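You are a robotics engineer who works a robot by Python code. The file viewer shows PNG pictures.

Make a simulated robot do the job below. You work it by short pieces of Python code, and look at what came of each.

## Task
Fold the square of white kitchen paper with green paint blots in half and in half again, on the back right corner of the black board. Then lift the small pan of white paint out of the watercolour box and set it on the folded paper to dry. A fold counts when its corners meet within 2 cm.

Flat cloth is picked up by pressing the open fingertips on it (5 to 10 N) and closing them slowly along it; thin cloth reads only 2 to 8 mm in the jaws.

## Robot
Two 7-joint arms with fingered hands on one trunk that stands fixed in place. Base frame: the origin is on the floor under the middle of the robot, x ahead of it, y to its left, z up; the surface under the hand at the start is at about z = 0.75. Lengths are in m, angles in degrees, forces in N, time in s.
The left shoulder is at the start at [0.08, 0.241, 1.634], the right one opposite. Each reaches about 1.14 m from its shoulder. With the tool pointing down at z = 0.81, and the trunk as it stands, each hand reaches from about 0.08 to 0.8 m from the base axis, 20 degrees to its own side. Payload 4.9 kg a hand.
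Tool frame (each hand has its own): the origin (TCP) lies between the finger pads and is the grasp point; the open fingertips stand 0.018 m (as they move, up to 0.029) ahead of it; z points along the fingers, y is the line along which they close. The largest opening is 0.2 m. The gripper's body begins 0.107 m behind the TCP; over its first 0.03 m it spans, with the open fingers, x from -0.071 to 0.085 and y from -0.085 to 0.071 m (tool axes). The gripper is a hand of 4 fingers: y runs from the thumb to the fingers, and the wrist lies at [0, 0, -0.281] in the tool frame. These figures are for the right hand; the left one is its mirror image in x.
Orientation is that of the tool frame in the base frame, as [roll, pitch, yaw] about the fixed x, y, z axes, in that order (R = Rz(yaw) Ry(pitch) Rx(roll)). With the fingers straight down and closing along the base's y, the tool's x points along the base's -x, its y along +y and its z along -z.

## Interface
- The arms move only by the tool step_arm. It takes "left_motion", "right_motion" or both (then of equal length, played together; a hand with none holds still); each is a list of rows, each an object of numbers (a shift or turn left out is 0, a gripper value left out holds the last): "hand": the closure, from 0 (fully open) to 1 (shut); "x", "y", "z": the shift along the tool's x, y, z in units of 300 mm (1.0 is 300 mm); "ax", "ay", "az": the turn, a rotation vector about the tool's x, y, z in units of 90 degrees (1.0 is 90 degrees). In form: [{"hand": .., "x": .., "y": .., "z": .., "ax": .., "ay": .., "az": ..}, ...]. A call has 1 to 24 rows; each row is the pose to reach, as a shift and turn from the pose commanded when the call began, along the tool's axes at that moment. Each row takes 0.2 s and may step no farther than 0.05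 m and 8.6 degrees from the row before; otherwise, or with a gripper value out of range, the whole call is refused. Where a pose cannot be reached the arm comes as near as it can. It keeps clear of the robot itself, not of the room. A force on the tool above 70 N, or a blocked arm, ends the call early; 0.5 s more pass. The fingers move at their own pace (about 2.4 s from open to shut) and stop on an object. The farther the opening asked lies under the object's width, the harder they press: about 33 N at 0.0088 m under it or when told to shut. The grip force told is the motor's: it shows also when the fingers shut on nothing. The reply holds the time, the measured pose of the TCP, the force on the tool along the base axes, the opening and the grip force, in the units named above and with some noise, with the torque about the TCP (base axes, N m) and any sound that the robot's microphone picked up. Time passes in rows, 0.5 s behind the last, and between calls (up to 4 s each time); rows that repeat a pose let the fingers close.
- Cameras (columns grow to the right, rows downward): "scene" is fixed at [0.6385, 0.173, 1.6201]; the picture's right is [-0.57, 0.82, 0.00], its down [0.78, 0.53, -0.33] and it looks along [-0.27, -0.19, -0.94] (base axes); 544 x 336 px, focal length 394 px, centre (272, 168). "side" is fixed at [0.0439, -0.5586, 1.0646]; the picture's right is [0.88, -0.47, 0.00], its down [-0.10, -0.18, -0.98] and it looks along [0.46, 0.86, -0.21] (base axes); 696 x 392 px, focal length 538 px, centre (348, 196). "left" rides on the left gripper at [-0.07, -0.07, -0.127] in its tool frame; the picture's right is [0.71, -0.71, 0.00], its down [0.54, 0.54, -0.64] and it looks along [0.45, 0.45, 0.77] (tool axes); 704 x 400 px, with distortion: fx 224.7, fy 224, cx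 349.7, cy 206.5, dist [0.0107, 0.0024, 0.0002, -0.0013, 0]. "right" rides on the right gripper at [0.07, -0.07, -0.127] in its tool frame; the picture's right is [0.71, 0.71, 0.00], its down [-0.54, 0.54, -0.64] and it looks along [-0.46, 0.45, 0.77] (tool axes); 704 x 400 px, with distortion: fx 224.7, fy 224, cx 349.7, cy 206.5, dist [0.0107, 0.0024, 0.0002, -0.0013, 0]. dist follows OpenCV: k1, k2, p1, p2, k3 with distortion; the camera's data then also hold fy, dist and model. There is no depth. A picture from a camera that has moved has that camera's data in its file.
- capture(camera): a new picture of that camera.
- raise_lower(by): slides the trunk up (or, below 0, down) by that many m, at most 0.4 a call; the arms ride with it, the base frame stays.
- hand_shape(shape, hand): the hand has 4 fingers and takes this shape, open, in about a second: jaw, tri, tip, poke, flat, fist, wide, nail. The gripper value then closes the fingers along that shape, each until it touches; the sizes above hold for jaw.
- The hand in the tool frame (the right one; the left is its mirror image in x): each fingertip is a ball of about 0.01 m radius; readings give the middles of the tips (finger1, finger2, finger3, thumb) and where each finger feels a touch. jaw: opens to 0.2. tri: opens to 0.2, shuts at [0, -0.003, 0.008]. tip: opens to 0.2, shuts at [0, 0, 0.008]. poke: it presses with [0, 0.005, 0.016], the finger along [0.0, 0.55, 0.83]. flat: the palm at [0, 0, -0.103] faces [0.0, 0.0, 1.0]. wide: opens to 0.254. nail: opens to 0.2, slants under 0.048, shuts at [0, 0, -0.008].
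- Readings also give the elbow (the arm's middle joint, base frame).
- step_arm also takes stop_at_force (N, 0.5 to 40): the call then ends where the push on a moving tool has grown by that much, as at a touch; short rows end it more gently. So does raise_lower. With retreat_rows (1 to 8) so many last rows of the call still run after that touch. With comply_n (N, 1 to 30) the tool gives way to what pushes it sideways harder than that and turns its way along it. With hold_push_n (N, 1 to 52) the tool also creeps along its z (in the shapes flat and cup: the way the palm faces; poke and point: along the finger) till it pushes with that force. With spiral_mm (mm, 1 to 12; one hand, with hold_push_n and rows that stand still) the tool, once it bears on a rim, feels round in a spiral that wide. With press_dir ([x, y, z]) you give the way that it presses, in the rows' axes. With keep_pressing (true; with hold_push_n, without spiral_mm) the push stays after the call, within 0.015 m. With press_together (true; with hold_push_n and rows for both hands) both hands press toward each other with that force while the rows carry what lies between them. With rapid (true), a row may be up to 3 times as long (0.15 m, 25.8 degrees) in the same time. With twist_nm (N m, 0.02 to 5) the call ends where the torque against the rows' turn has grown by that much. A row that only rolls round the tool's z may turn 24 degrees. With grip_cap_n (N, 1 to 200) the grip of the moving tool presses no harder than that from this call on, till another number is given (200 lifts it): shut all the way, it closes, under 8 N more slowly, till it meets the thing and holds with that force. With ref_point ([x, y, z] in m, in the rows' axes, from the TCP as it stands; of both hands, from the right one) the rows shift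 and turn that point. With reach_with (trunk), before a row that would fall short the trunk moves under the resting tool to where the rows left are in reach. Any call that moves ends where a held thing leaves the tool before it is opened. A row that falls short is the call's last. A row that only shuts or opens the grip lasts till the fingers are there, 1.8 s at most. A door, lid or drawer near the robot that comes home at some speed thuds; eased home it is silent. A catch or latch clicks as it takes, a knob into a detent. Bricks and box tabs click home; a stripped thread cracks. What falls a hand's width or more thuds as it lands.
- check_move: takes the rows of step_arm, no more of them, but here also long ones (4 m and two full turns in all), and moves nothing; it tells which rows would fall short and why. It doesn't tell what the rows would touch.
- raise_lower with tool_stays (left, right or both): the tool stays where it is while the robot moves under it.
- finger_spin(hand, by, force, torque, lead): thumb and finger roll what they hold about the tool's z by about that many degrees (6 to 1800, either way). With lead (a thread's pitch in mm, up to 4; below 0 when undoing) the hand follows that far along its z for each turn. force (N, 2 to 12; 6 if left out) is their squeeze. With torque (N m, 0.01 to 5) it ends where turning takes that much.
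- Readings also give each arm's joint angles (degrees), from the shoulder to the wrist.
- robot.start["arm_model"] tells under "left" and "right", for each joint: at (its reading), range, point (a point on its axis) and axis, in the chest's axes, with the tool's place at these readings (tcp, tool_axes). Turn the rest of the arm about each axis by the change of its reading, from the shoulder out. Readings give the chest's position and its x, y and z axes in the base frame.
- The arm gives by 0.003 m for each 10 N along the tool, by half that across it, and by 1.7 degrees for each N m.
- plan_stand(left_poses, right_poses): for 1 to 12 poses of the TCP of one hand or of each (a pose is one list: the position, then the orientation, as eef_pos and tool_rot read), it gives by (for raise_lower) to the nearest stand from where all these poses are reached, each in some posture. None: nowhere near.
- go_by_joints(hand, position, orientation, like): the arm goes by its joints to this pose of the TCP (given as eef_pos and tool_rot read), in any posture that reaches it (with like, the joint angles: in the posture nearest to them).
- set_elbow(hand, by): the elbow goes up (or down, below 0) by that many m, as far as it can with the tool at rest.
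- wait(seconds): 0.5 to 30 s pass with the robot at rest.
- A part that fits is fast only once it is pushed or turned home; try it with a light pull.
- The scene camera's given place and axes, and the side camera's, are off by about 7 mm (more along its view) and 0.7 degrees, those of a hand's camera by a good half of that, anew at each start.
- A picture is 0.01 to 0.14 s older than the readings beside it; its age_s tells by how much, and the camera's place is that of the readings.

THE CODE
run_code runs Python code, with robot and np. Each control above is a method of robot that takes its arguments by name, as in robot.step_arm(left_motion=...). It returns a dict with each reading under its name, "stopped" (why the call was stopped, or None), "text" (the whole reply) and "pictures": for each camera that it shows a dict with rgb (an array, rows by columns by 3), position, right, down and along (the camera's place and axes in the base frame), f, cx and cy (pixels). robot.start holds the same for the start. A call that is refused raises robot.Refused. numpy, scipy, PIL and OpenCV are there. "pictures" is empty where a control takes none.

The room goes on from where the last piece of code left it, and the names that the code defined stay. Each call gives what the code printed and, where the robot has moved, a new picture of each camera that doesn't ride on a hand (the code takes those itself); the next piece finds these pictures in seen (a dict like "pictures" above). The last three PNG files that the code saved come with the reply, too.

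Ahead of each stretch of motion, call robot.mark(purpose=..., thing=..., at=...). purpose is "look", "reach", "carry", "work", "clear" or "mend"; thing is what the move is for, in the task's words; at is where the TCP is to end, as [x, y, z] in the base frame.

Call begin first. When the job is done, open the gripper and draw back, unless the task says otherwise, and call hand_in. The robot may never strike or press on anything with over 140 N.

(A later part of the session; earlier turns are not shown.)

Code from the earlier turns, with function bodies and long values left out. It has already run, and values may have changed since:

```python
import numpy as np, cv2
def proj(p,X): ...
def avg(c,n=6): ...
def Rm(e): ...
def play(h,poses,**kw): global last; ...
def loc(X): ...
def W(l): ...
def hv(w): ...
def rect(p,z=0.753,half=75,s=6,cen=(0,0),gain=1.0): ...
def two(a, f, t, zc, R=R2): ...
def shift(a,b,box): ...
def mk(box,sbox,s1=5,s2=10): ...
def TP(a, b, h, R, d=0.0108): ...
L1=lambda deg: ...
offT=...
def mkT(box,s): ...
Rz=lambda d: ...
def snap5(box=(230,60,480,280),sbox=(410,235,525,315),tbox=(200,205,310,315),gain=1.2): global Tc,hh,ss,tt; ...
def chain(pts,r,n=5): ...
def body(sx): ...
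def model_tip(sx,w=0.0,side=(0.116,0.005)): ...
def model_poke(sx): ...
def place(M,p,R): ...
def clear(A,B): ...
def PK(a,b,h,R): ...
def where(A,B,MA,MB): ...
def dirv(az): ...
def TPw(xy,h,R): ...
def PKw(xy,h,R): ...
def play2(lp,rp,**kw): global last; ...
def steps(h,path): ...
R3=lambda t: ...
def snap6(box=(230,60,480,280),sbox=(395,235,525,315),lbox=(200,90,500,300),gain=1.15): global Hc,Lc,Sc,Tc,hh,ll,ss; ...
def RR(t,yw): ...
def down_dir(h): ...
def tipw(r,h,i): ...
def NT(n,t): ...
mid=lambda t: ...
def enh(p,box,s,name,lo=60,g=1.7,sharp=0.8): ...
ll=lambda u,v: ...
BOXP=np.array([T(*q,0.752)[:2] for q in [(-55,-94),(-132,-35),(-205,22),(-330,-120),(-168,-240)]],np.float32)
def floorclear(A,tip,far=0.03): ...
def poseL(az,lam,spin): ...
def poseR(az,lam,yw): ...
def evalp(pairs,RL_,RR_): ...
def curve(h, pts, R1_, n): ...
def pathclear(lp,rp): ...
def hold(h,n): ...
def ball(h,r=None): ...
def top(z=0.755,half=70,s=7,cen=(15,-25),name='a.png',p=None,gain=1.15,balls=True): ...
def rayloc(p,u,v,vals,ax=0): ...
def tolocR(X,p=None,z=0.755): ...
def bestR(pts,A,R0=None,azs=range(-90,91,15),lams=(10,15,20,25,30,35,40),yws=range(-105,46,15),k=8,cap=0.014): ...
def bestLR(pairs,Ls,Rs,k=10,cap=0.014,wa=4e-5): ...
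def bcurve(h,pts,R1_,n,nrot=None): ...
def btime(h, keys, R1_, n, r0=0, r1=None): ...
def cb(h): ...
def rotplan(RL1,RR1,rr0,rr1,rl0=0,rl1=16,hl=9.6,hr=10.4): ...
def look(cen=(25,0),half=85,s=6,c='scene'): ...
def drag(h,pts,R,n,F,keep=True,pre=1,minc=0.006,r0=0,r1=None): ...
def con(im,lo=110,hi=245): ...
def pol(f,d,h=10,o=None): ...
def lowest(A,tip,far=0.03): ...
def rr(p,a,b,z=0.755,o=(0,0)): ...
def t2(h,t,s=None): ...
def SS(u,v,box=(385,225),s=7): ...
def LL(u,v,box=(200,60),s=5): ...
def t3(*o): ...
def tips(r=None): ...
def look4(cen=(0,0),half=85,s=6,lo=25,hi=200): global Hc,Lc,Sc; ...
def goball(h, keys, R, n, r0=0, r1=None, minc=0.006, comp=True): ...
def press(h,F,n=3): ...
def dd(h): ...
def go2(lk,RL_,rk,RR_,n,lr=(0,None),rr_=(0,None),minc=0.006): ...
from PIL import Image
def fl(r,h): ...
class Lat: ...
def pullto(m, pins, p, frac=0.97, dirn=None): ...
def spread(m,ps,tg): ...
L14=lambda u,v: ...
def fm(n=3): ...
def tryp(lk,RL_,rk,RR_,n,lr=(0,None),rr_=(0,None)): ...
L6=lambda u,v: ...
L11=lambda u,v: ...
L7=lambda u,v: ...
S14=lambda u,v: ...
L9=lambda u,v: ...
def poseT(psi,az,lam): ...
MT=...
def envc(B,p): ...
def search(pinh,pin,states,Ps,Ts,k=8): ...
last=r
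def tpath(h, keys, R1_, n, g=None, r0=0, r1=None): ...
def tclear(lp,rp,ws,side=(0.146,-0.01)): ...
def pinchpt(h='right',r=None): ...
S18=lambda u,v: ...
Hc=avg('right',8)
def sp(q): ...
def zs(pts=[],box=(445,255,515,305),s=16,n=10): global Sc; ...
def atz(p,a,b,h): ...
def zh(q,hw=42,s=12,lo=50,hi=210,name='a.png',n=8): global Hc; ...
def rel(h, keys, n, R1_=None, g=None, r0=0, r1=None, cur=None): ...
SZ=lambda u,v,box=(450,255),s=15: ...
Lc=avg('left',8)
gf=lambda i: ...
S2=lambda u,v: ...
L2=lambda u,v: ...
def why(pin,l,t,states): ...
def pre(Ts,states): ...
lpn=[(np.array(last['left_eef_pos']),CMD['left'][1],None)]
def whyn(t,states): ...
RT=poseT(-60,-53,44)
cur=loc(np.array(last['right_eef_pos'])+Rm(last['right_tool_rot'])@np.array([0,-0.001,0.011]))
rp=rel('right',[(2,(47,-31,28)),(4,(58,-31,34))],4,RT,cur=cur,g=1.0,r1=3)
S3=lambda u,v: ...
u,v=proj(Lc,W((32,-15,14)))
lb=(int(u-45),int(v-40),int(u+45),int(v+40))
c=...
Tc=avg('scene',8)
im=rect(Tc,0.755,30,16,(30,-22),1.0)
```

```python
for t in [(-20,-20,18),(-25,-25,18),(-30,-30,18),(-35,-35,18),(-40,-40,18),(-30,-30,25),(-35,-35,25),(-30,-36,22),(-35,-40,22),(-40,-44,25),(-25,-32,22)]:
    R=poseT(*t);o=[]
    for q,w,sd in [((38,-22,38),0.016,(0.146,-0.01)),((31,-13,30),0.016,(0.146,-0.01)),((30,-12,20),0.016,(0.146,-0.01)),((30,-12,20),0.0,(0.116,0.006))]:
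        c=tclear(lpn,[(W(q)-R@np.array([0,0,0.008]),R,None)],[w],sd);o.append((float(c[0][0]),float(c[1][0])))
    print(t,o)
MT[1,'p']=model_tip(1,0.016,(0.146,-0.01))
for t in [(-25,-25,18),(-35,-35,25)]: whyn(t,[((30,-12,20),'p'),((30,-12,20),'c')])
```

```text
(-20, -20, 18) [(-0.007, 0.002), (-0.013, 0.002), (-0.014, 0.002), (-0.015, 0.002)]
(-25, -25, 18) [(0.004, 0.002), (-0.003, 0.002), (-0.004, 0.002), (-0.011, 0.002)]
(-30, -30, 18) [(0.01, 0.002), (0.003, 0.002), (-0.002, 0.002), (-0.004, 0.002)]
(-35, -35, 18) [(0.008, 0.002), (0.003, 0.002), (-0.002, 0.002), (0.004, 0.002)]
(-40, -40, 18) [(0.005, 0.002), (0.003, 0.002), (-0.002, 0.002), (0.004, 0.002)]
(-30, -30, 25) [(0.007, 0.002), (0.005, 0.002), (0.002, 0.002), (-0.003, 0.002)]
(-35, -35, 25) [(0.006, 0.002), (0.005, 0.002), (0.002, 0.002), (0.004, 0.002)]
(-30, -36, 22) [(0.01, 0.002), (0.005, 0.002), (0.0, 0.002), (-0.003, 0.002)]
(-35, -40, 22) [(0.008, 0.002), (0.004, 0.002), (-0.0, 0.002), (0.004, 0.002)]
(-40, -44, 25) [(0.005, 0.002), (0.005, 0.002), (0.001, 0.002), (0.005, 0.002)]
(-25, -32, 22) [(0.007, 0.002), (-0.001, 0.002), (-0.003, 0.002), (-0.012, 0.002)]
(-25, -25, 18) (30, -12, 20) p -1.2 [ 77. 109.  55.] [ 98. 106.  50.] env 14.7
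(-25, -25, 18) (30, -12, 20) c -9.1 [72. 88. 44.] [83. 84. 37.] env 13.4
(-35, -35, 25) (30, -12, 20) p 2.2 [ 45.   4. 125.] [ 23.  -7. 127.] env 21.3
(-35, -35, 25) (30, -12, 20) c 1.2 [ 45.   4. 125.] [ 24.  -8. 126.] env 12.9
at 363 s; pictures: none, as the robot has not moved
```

```python
RT=poseT(-37,-40,26)
robot.mark(purpose='mend',thing='kitchen paper',at=[float(x) for x in TP(30,-12,20,RT)])
cur=loc(np.array(last['right_eef_pos'])+Rm(last['right_tool_rot'])@np.array([0,0,0.008]))
rp=rel('right',[(2,(52,-33,39)),(5,(35,-19,38)),(8,(30.5,-12.5,26))],8,RT,cur=cur,g=0.92,r1=5)
c=tclear(lpn*8,rp,[0.016]*8);print(c,steps('right',rp))
assert c[0].min()>=0
r=play('right',rp)
print(pinchpt(),[np.round(loc(tipw(last,'right',i)),1) for i in (1,3)],ball('left'),last['left_ft_force'])
look((35,-15),45,11);zs([loc(tipw(last,'right',1)),loc(tipw(last,'right',3)),pinchpt()],box=(450,255,510,300),s=18,n=4)
```

```text
(array([0.002, 0.   , 0.001, 0.004, 0.006, 0.006, 0.006, 0.003]), array([0.002, 0.002, 0.002, 0.002, 0.002, 0.002, 0.002, 0.002])) (np.float64(0.009), np.float64(6.5))
t 366.1 stopped None | pos [0.5943, 0.0639, 0.7864] rot [-154.0, -1.4, 13.6] F [0.5, 0.8, 0.2] w 0.0165 gf 0.0
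[ 28.9 -12.9  27.1] [array([ 41.6, -22.3,  19.2]), array([16.1, -3.5, 34.9])] [40.6384  9.2313  9.7868] [2.0, -2.0, 6.2]
at 366 s; pictures: scene, side, a.png, c.png, b.png
```

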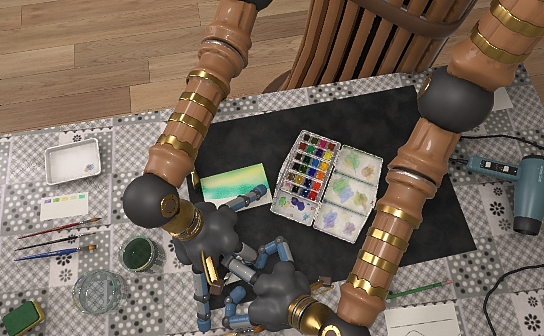

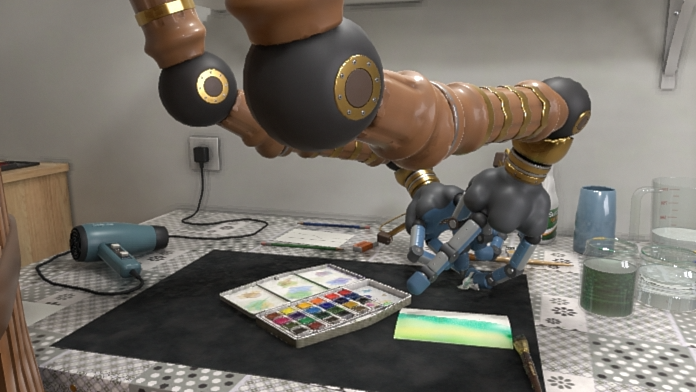

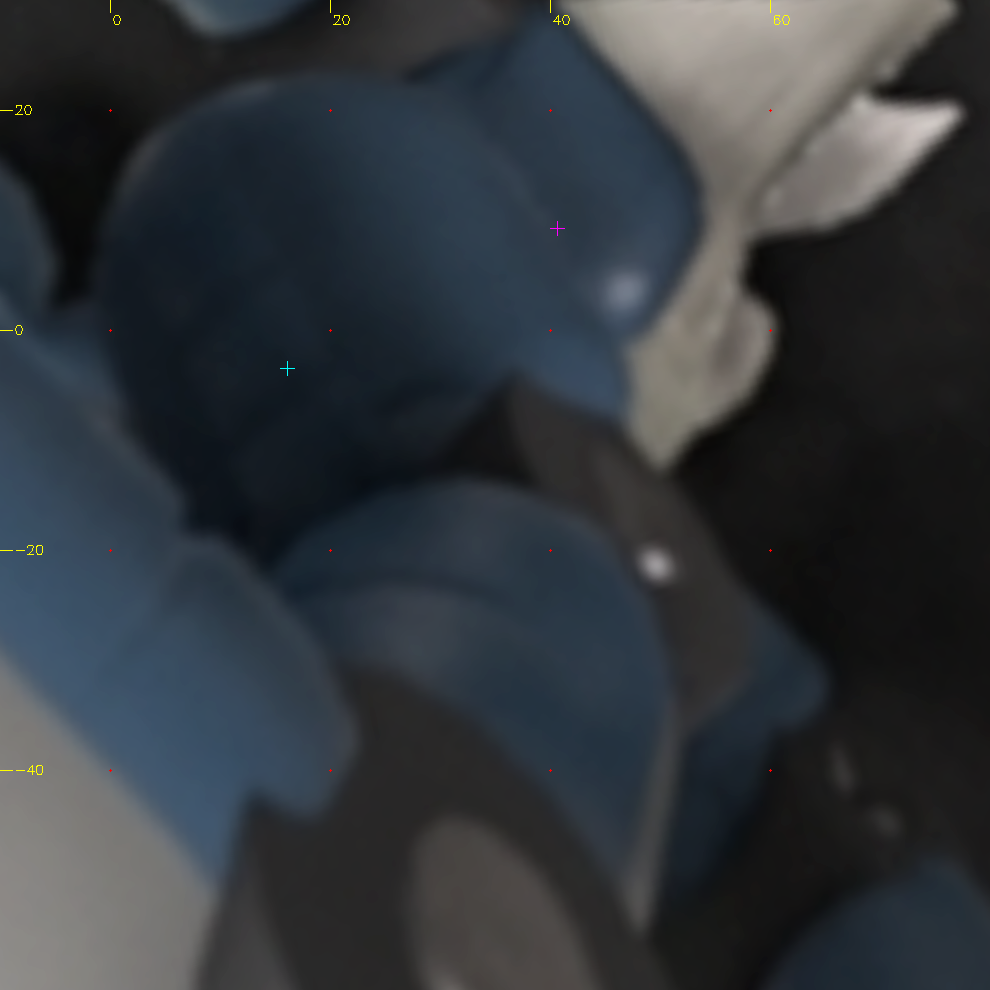

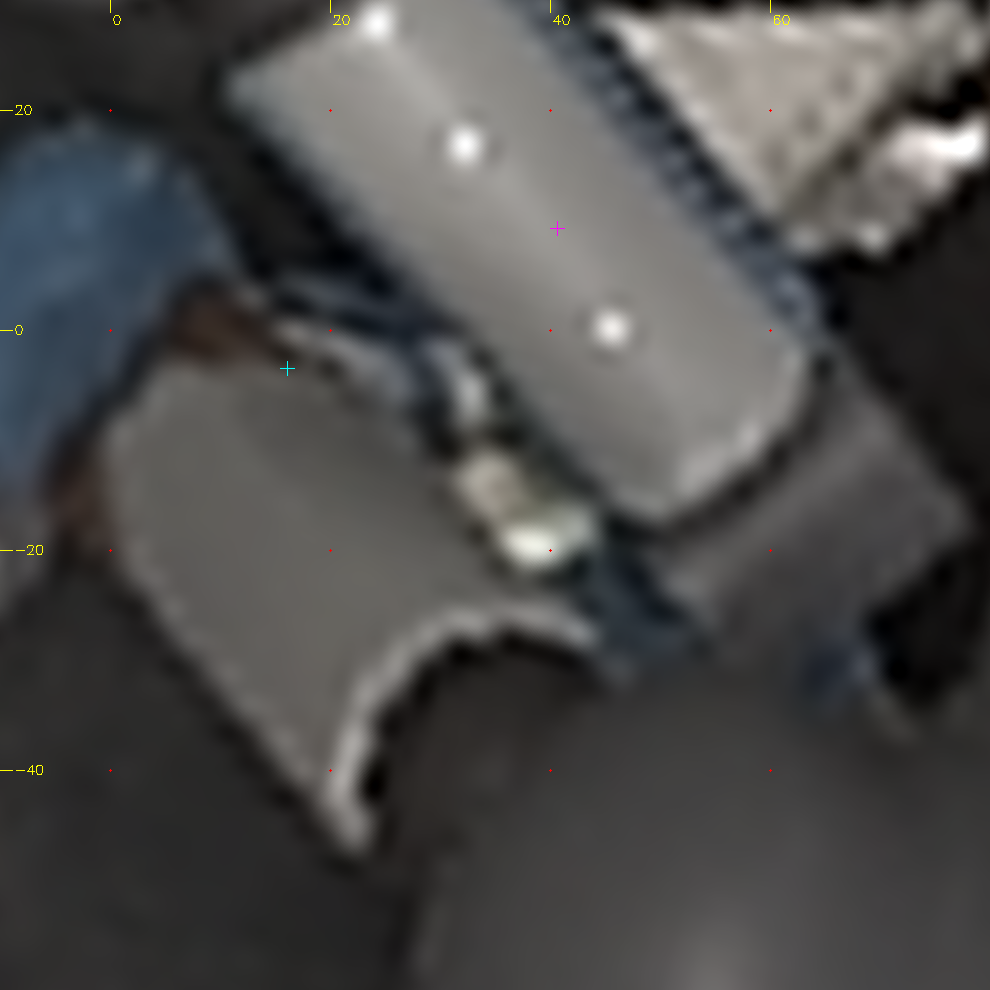

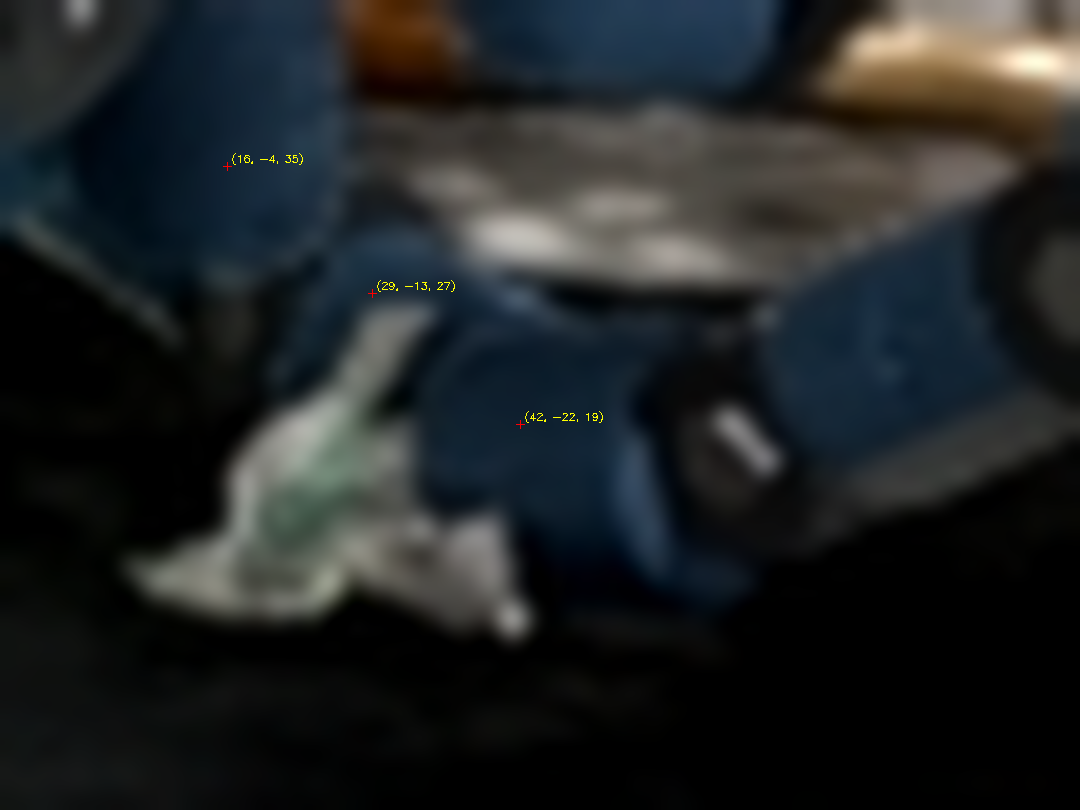

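```python
rp=rel('right',[(2,(30.5,-11,21))],7,g=lambda i:0.92 if i<=2 else 1.0)
print(tclear(lpn*7,rp,[0.016,0.016,0.008,0,0,0,0]))
r=play('right',rp,grip_cap_n=7)
print(pinchpt(),[np.round(loc(tipw(last,'right',i)),1) for i in (1,3)],ball('left'),last['left_ft_force'],last['right_fingertips'])
def look1(cen=(45,-10),half=55,s=9,box=(450,255,510,300),ss=18,pts=[]):
    global Hc,Tc
    Hc=avg('right',2);Tc=avg('scene',2);top(cen=cen,half=half,s=s);top(cen=cen,half=half,s=s,p=Tc,name='c.png',gain=1.0);zs(pts,box=box,s=ss,n=2)
look1(pts=[pinchpt()])
```

```text
(array([0.003, 0.002, 0.003, 0.002, 0.002, 0.002, 0.002]), array([0.002, 0.002, 0.002, 0.002, 0.002, 0.002, 0.002]))
t 368.5 stopped None | pos [0.5976, 0.0641, 0.7801] rot [-154.0, -1.4, 13.6] F [0.1, 0.3, 0.3] w 0.0001 gf 7.1
[ 30.1 -10.4  18.5] [array([ 35.7, -14.4,  13.8]), array([24.5, -6.4, 23.2])] [41.9881  9.5311  9.3018] [0.3, 0.6, 6.6] [[0.1369, -0.0005, -0.0053], [-0.0004, 0.008, 0.012], [-0.1328, 0.0007, -0.003], [-0.0005, -0.0085, 0.0096]]
at 368 s; pictures: scene, side, a.png, c.png, b.png
```

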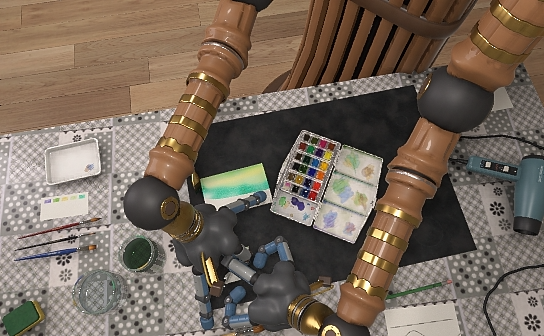

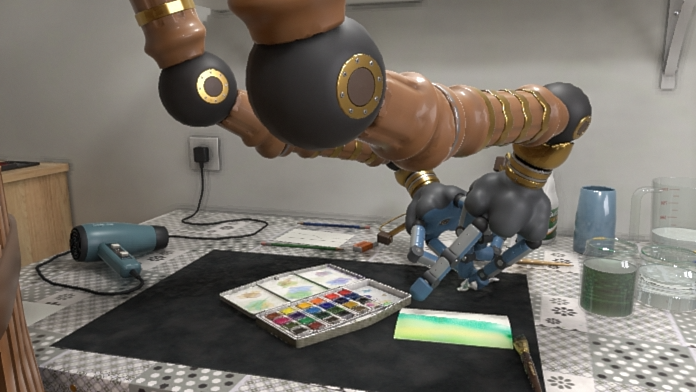

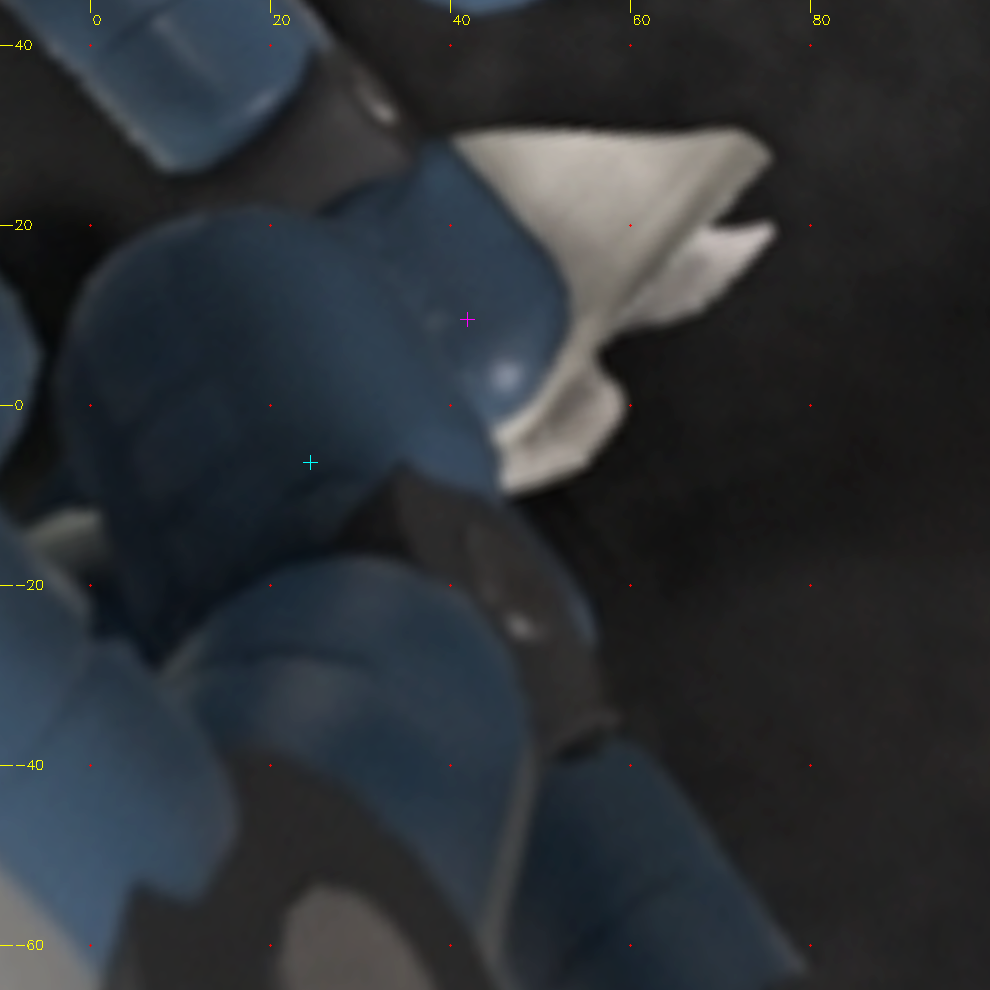

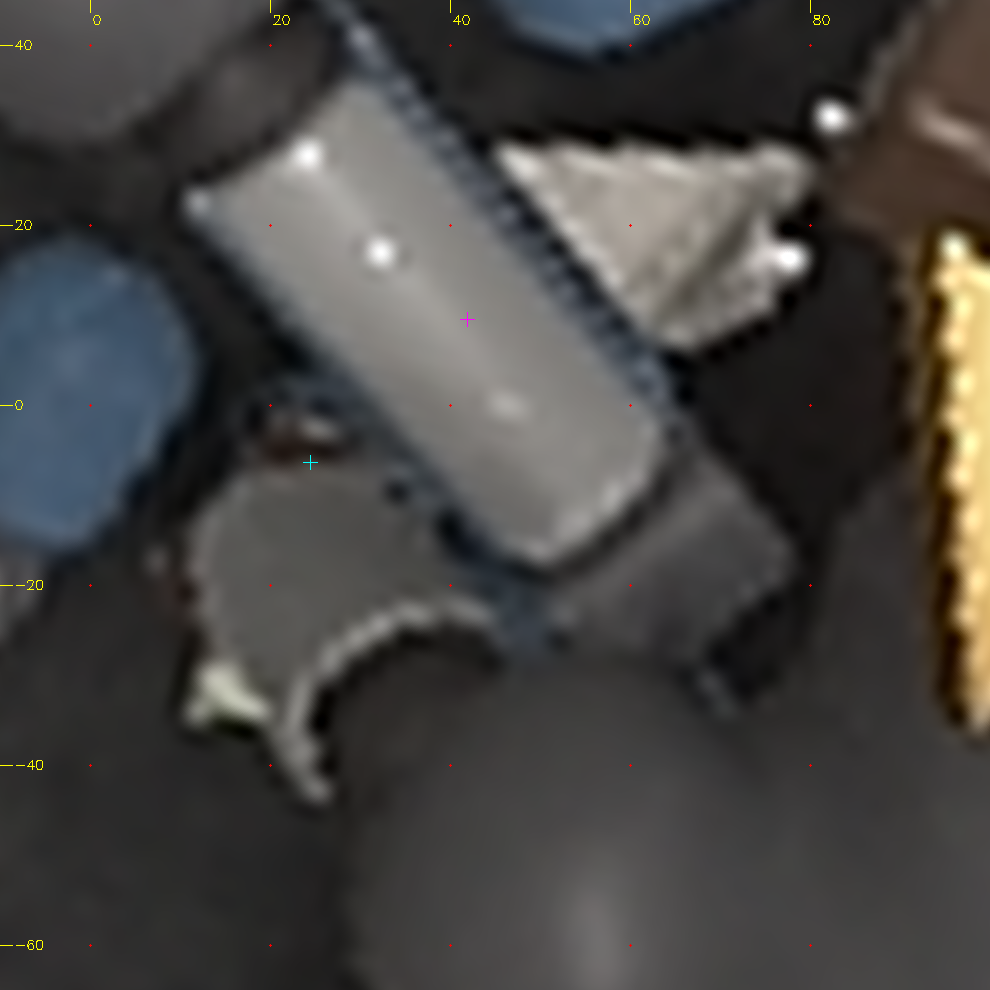

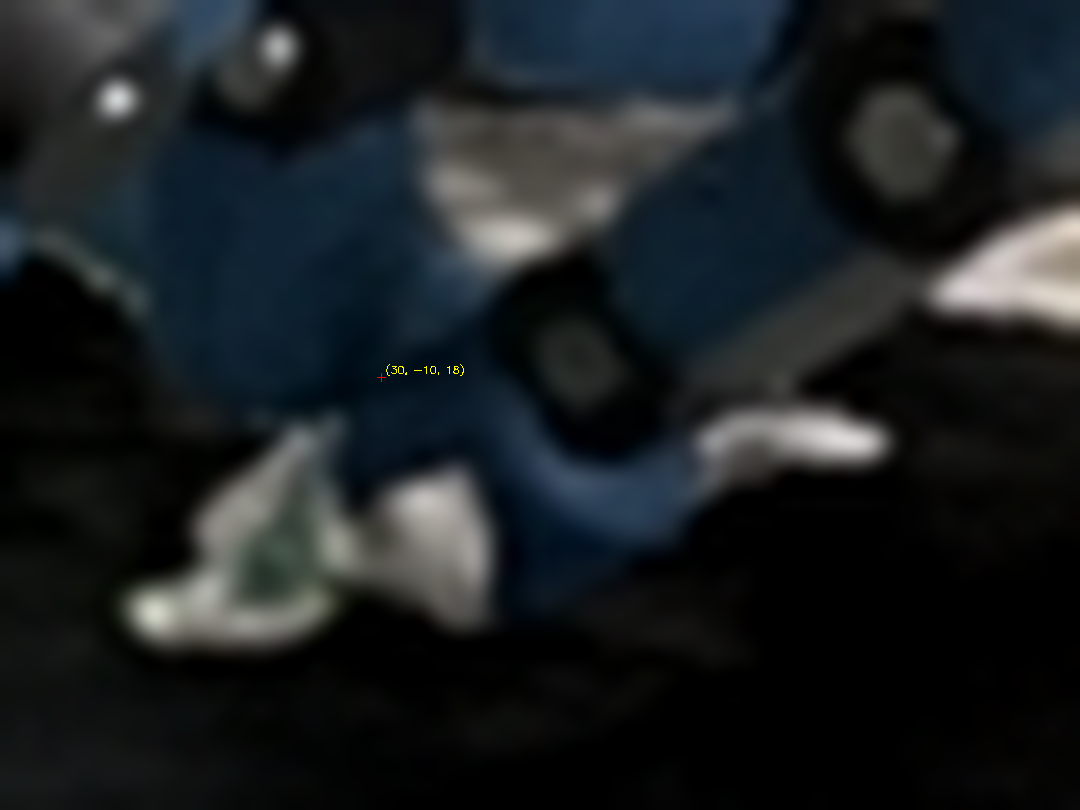

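```python
RT=poseT(-50,-48,36)
robot.mark(purpose='work',thing='kitchen paper',at=[float(x) for x in TP(42,-32,28,RT)])
rp=rel('right',[(2,(32,-16,26)),(5,(42,-31,29))],5,RT,r0=1,r1=5)
c=tclear(lpn*5,rp,[0.0]*5,side=(0.116,0.006));print(c,steps('right',rp))
r=play('right',rp)
print(pinchpt(),[np.round(loc(tipw(last,'right',i)),1) for i in (1,3)],ball('left'),last['left_ft_force'])
look1(pts=[pinchpt()])
```

```text
(array([0.003, 0.003, 0.003, 0.003, 0.006]), array([0.002, 0.002, 0.002, 0.002, 0.002])) (np.float64(0.008), np.float64(4.5))
t 370.7 stopped None | pos [0.593, 0.0404, 0.7892] rot [-143.9, 1.3, 1.3] F [0.7, 0.3, 0.8] w 0.0001 gf 6.9
[ 40.9 -29.9  28.6] [array([ 44.7, -34.5,  22.8]), array([ 37.1, -25.3,  34.5])] [44.9658  8.4274  8.354 ] [0.9, 1.3, 5.7]
at 371 s; pictures: scene, side, a.png, c.png, b.png
```

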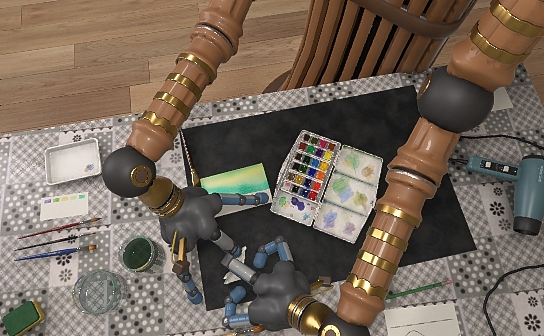

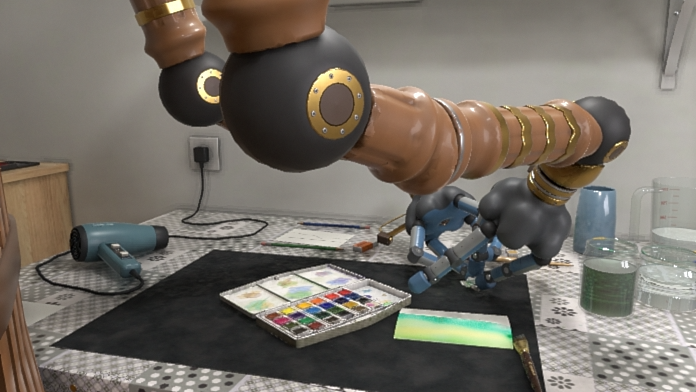

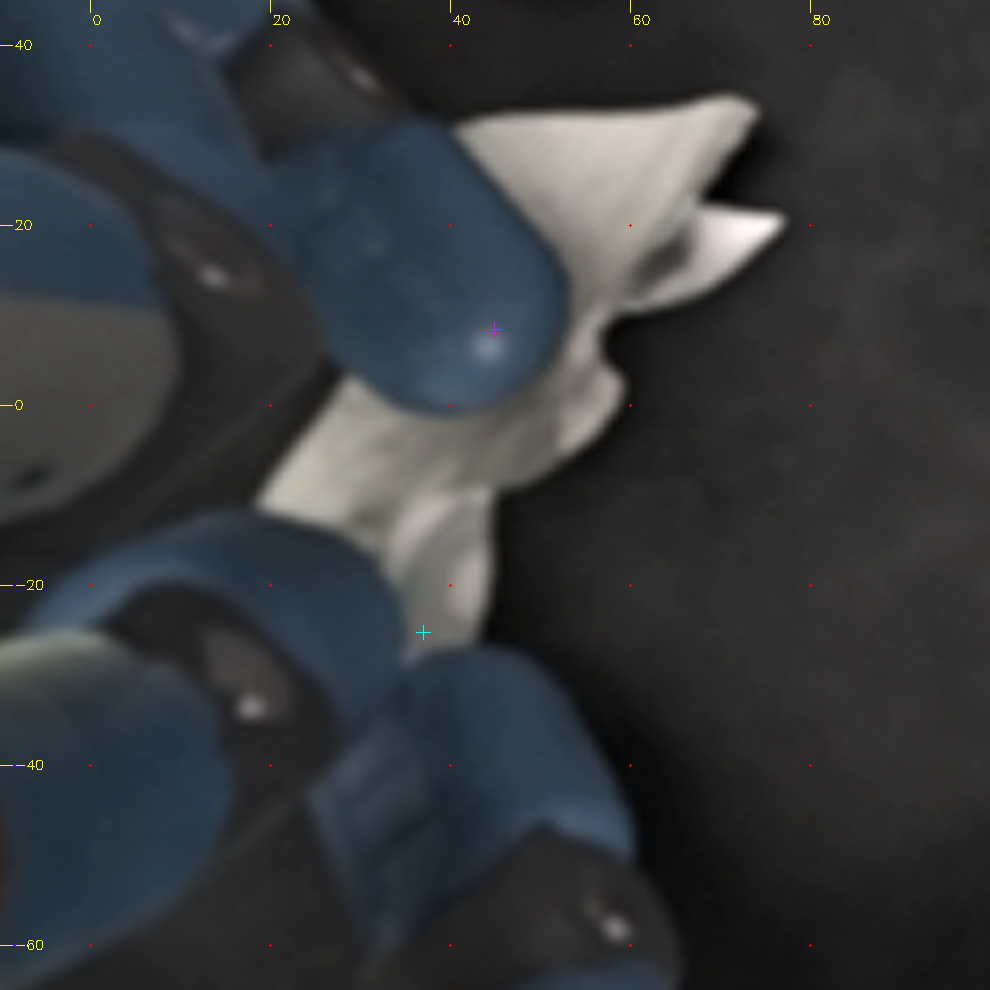

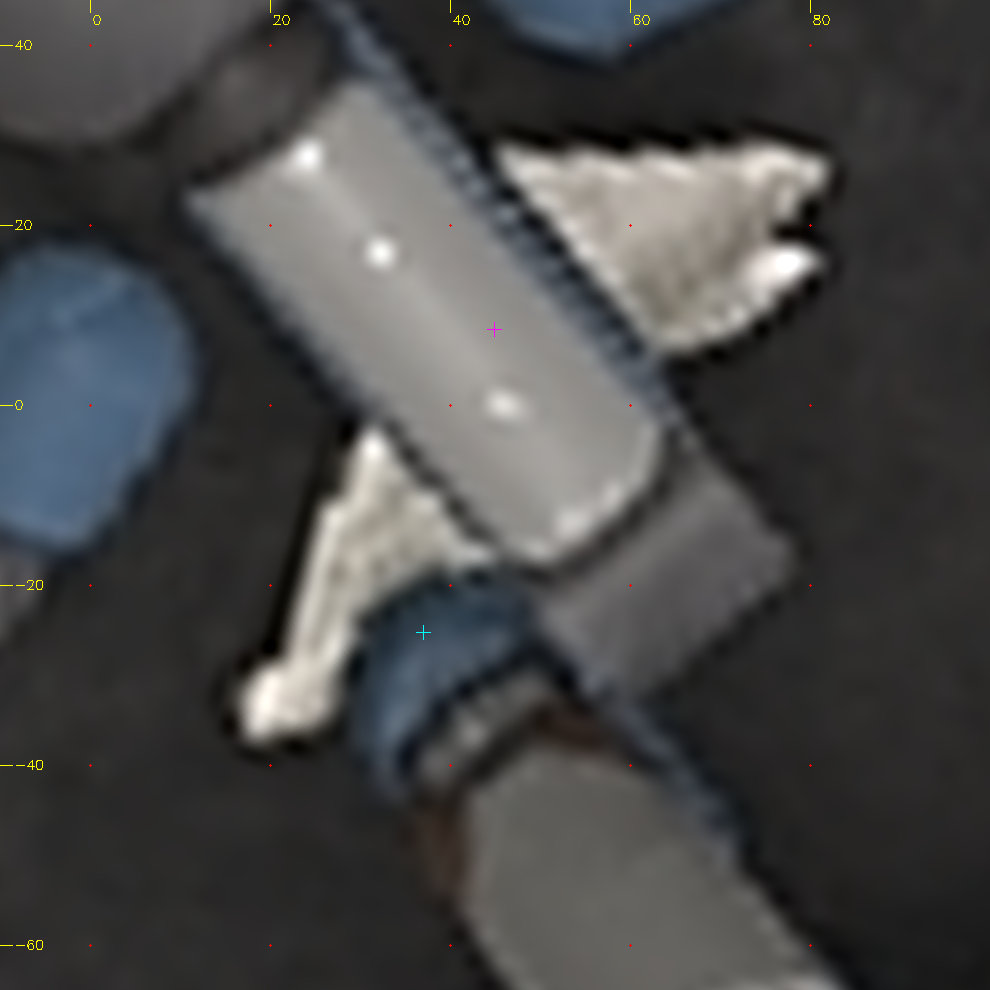

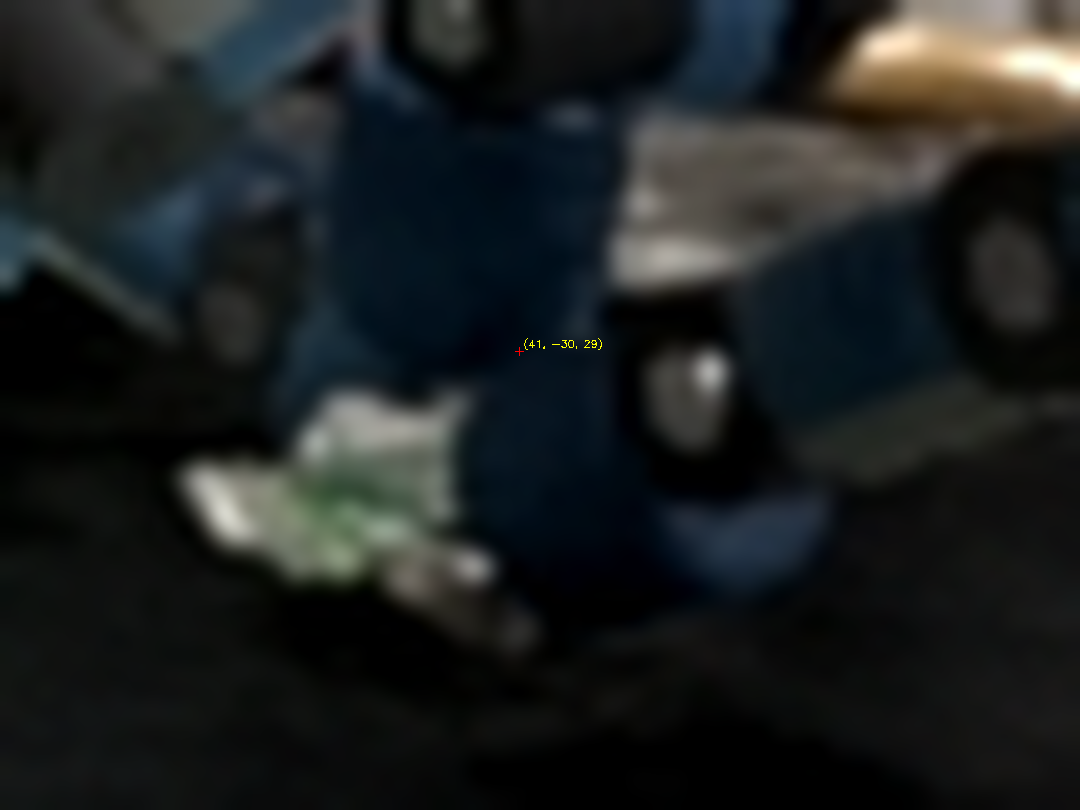

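```python
RT=poseT(-52,-48,30)
rp=rel('right',[(2,(45,-41,28)),(4,(47,-47,21))],4,RT)
c=tclear(lpn*4,rp,[0.0]*4,side=(0.116,0.006));print(c,steps('right',rp))
r=play('right',rp)
print(pinchpt(),[np.round(loc(tipw(last,'right',i)),1) for i in (1,3)],ball('left'),last['left_ft_force'])
look1(cen=(40,-20),half=50,s=10,pts=[pinchpt()])
```

```text
(array([0.011, 0.014, 0.017, 0.018]), array([0.002, 0.002, 0.002, 0.002])) (np.float64(0.007), np.float64(1.8))
t 372.5 stopped None | pos [0.5879, 0.0235, 0.7818] rot [-149.8, 2.1, -0.7] F [-0.2, 0.9, 0.4] w 0.0001 gf 7.3
[ 48.3 -46.8  20.6] [array([ 52.3, -52. ,  15.4]), array([ 44.3, -41.7,  25.8])] [44.218   9.4549  7.801 ] [-1.3, -1.2, 8.6]
at 373 s; pictures: scene, side, a.png, c.png, b.png
```

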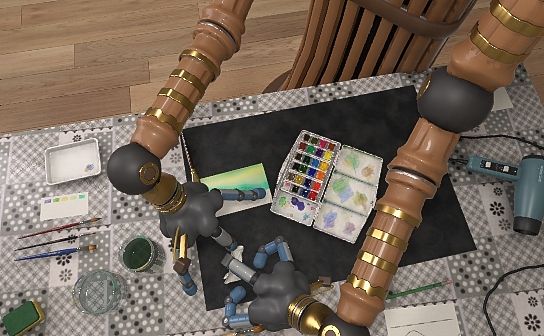

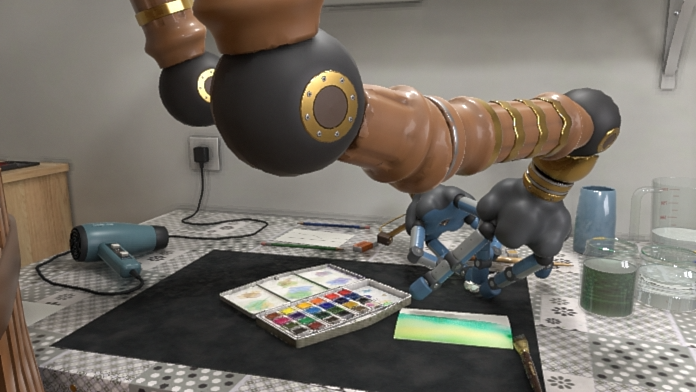

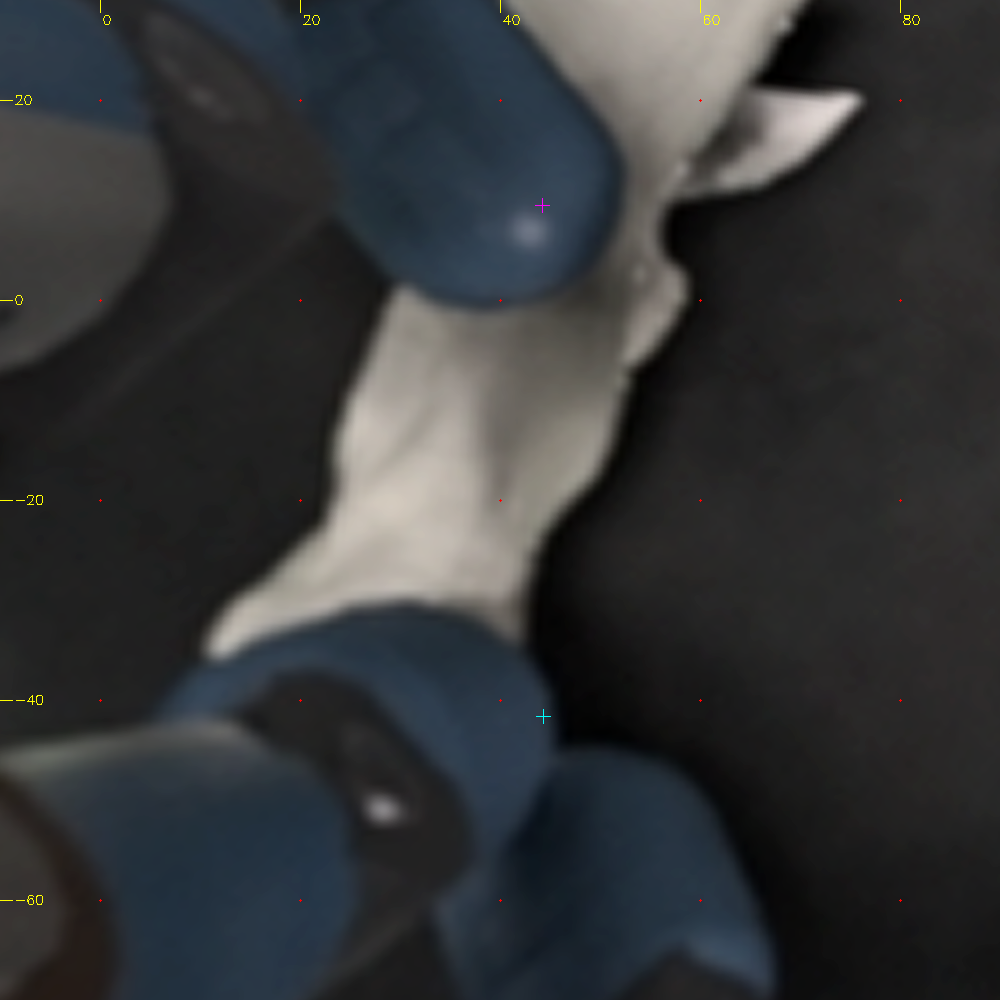

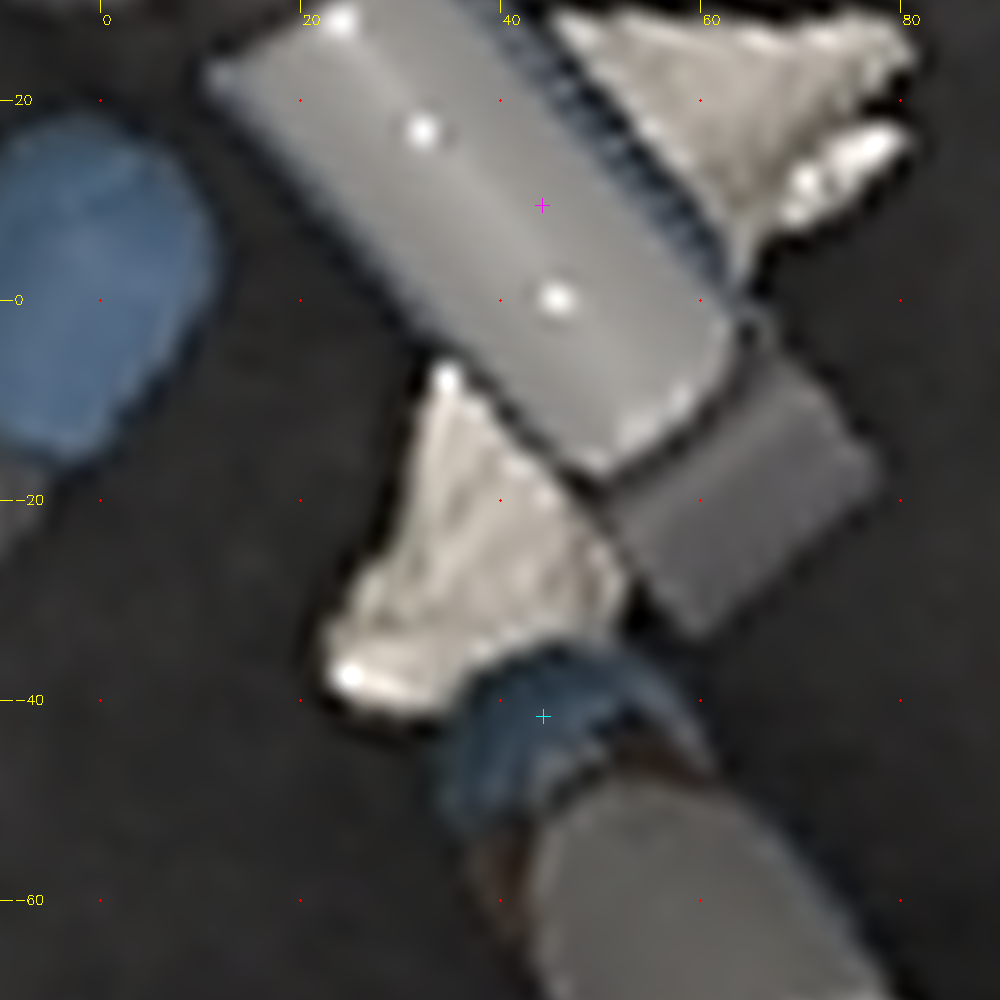

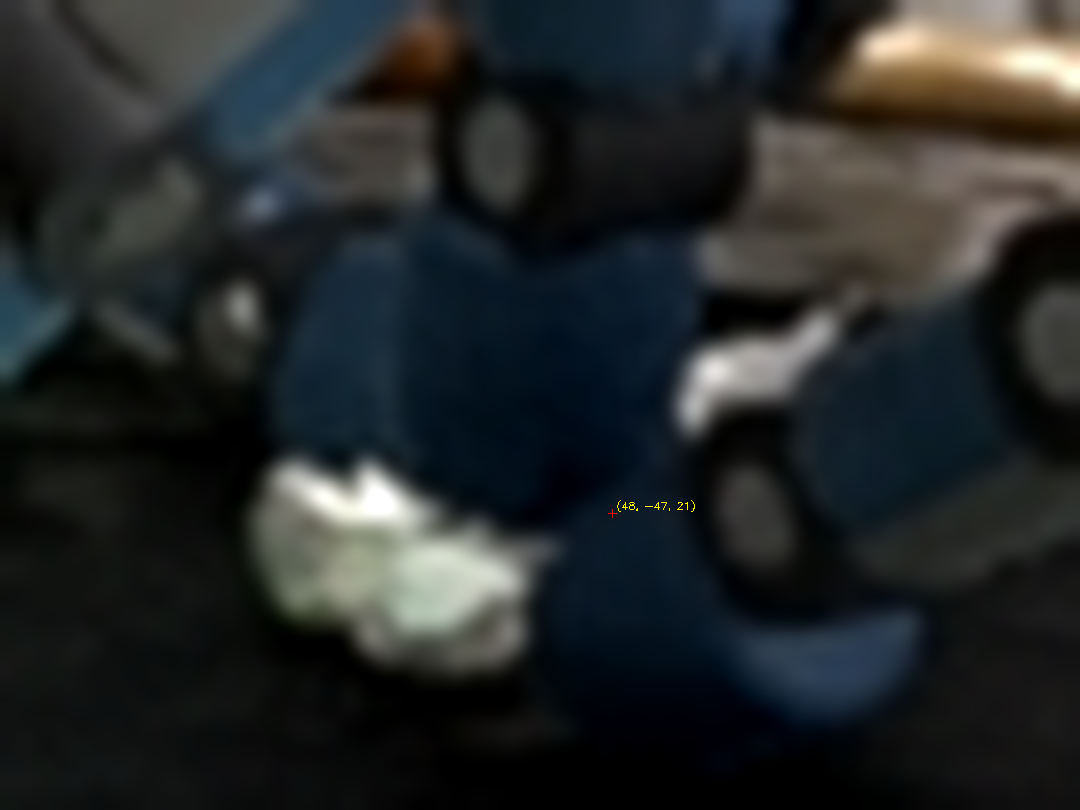

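```python
RT=poseT(-52,-50,26)
cur=loc(np.array(last['right_eef_pos'])+Rm(last['right_tool_rot'])@np.array([0,0,0.008]));print(cur)
rp=rel('right',[(3,(50,-49,21))],4,RT,cur=cur,g=0.92,r1=3)
r=play('right',rp)
print(pinchpt(),[np.round(loc(tipw(last,'right',i)),1) for i in (1,3)],ball('left'),last['left_ft_force'])
look((40,-25),45,11);zs([loc(tipw(last,'right',1)),loc(tipw(last,'right',3)),(42,-38,10),(42,-38,15)],box=(458,268,498,300),s=26,n=6)
```

```text
[ 49.7333 -47.7738  22.8904]
t 373.9 stopped None | pos [0.5868, 0.0221, 0.7815] rot [-153.9, 1.1, -0.9] F [-0.7, 0.2, -0.2] w 0.0168 gf 0.0
[ 50.6 -50.   22.4] [array([ 60.6, -62.6,  14.3]), array([ 40.7, -37.3,  30.5])] [42.4377  9.449   9.4336] [0.5, -0.4, 6.3]
at 374 s; pictures: scene, side, a.png, c.png, b.png
```

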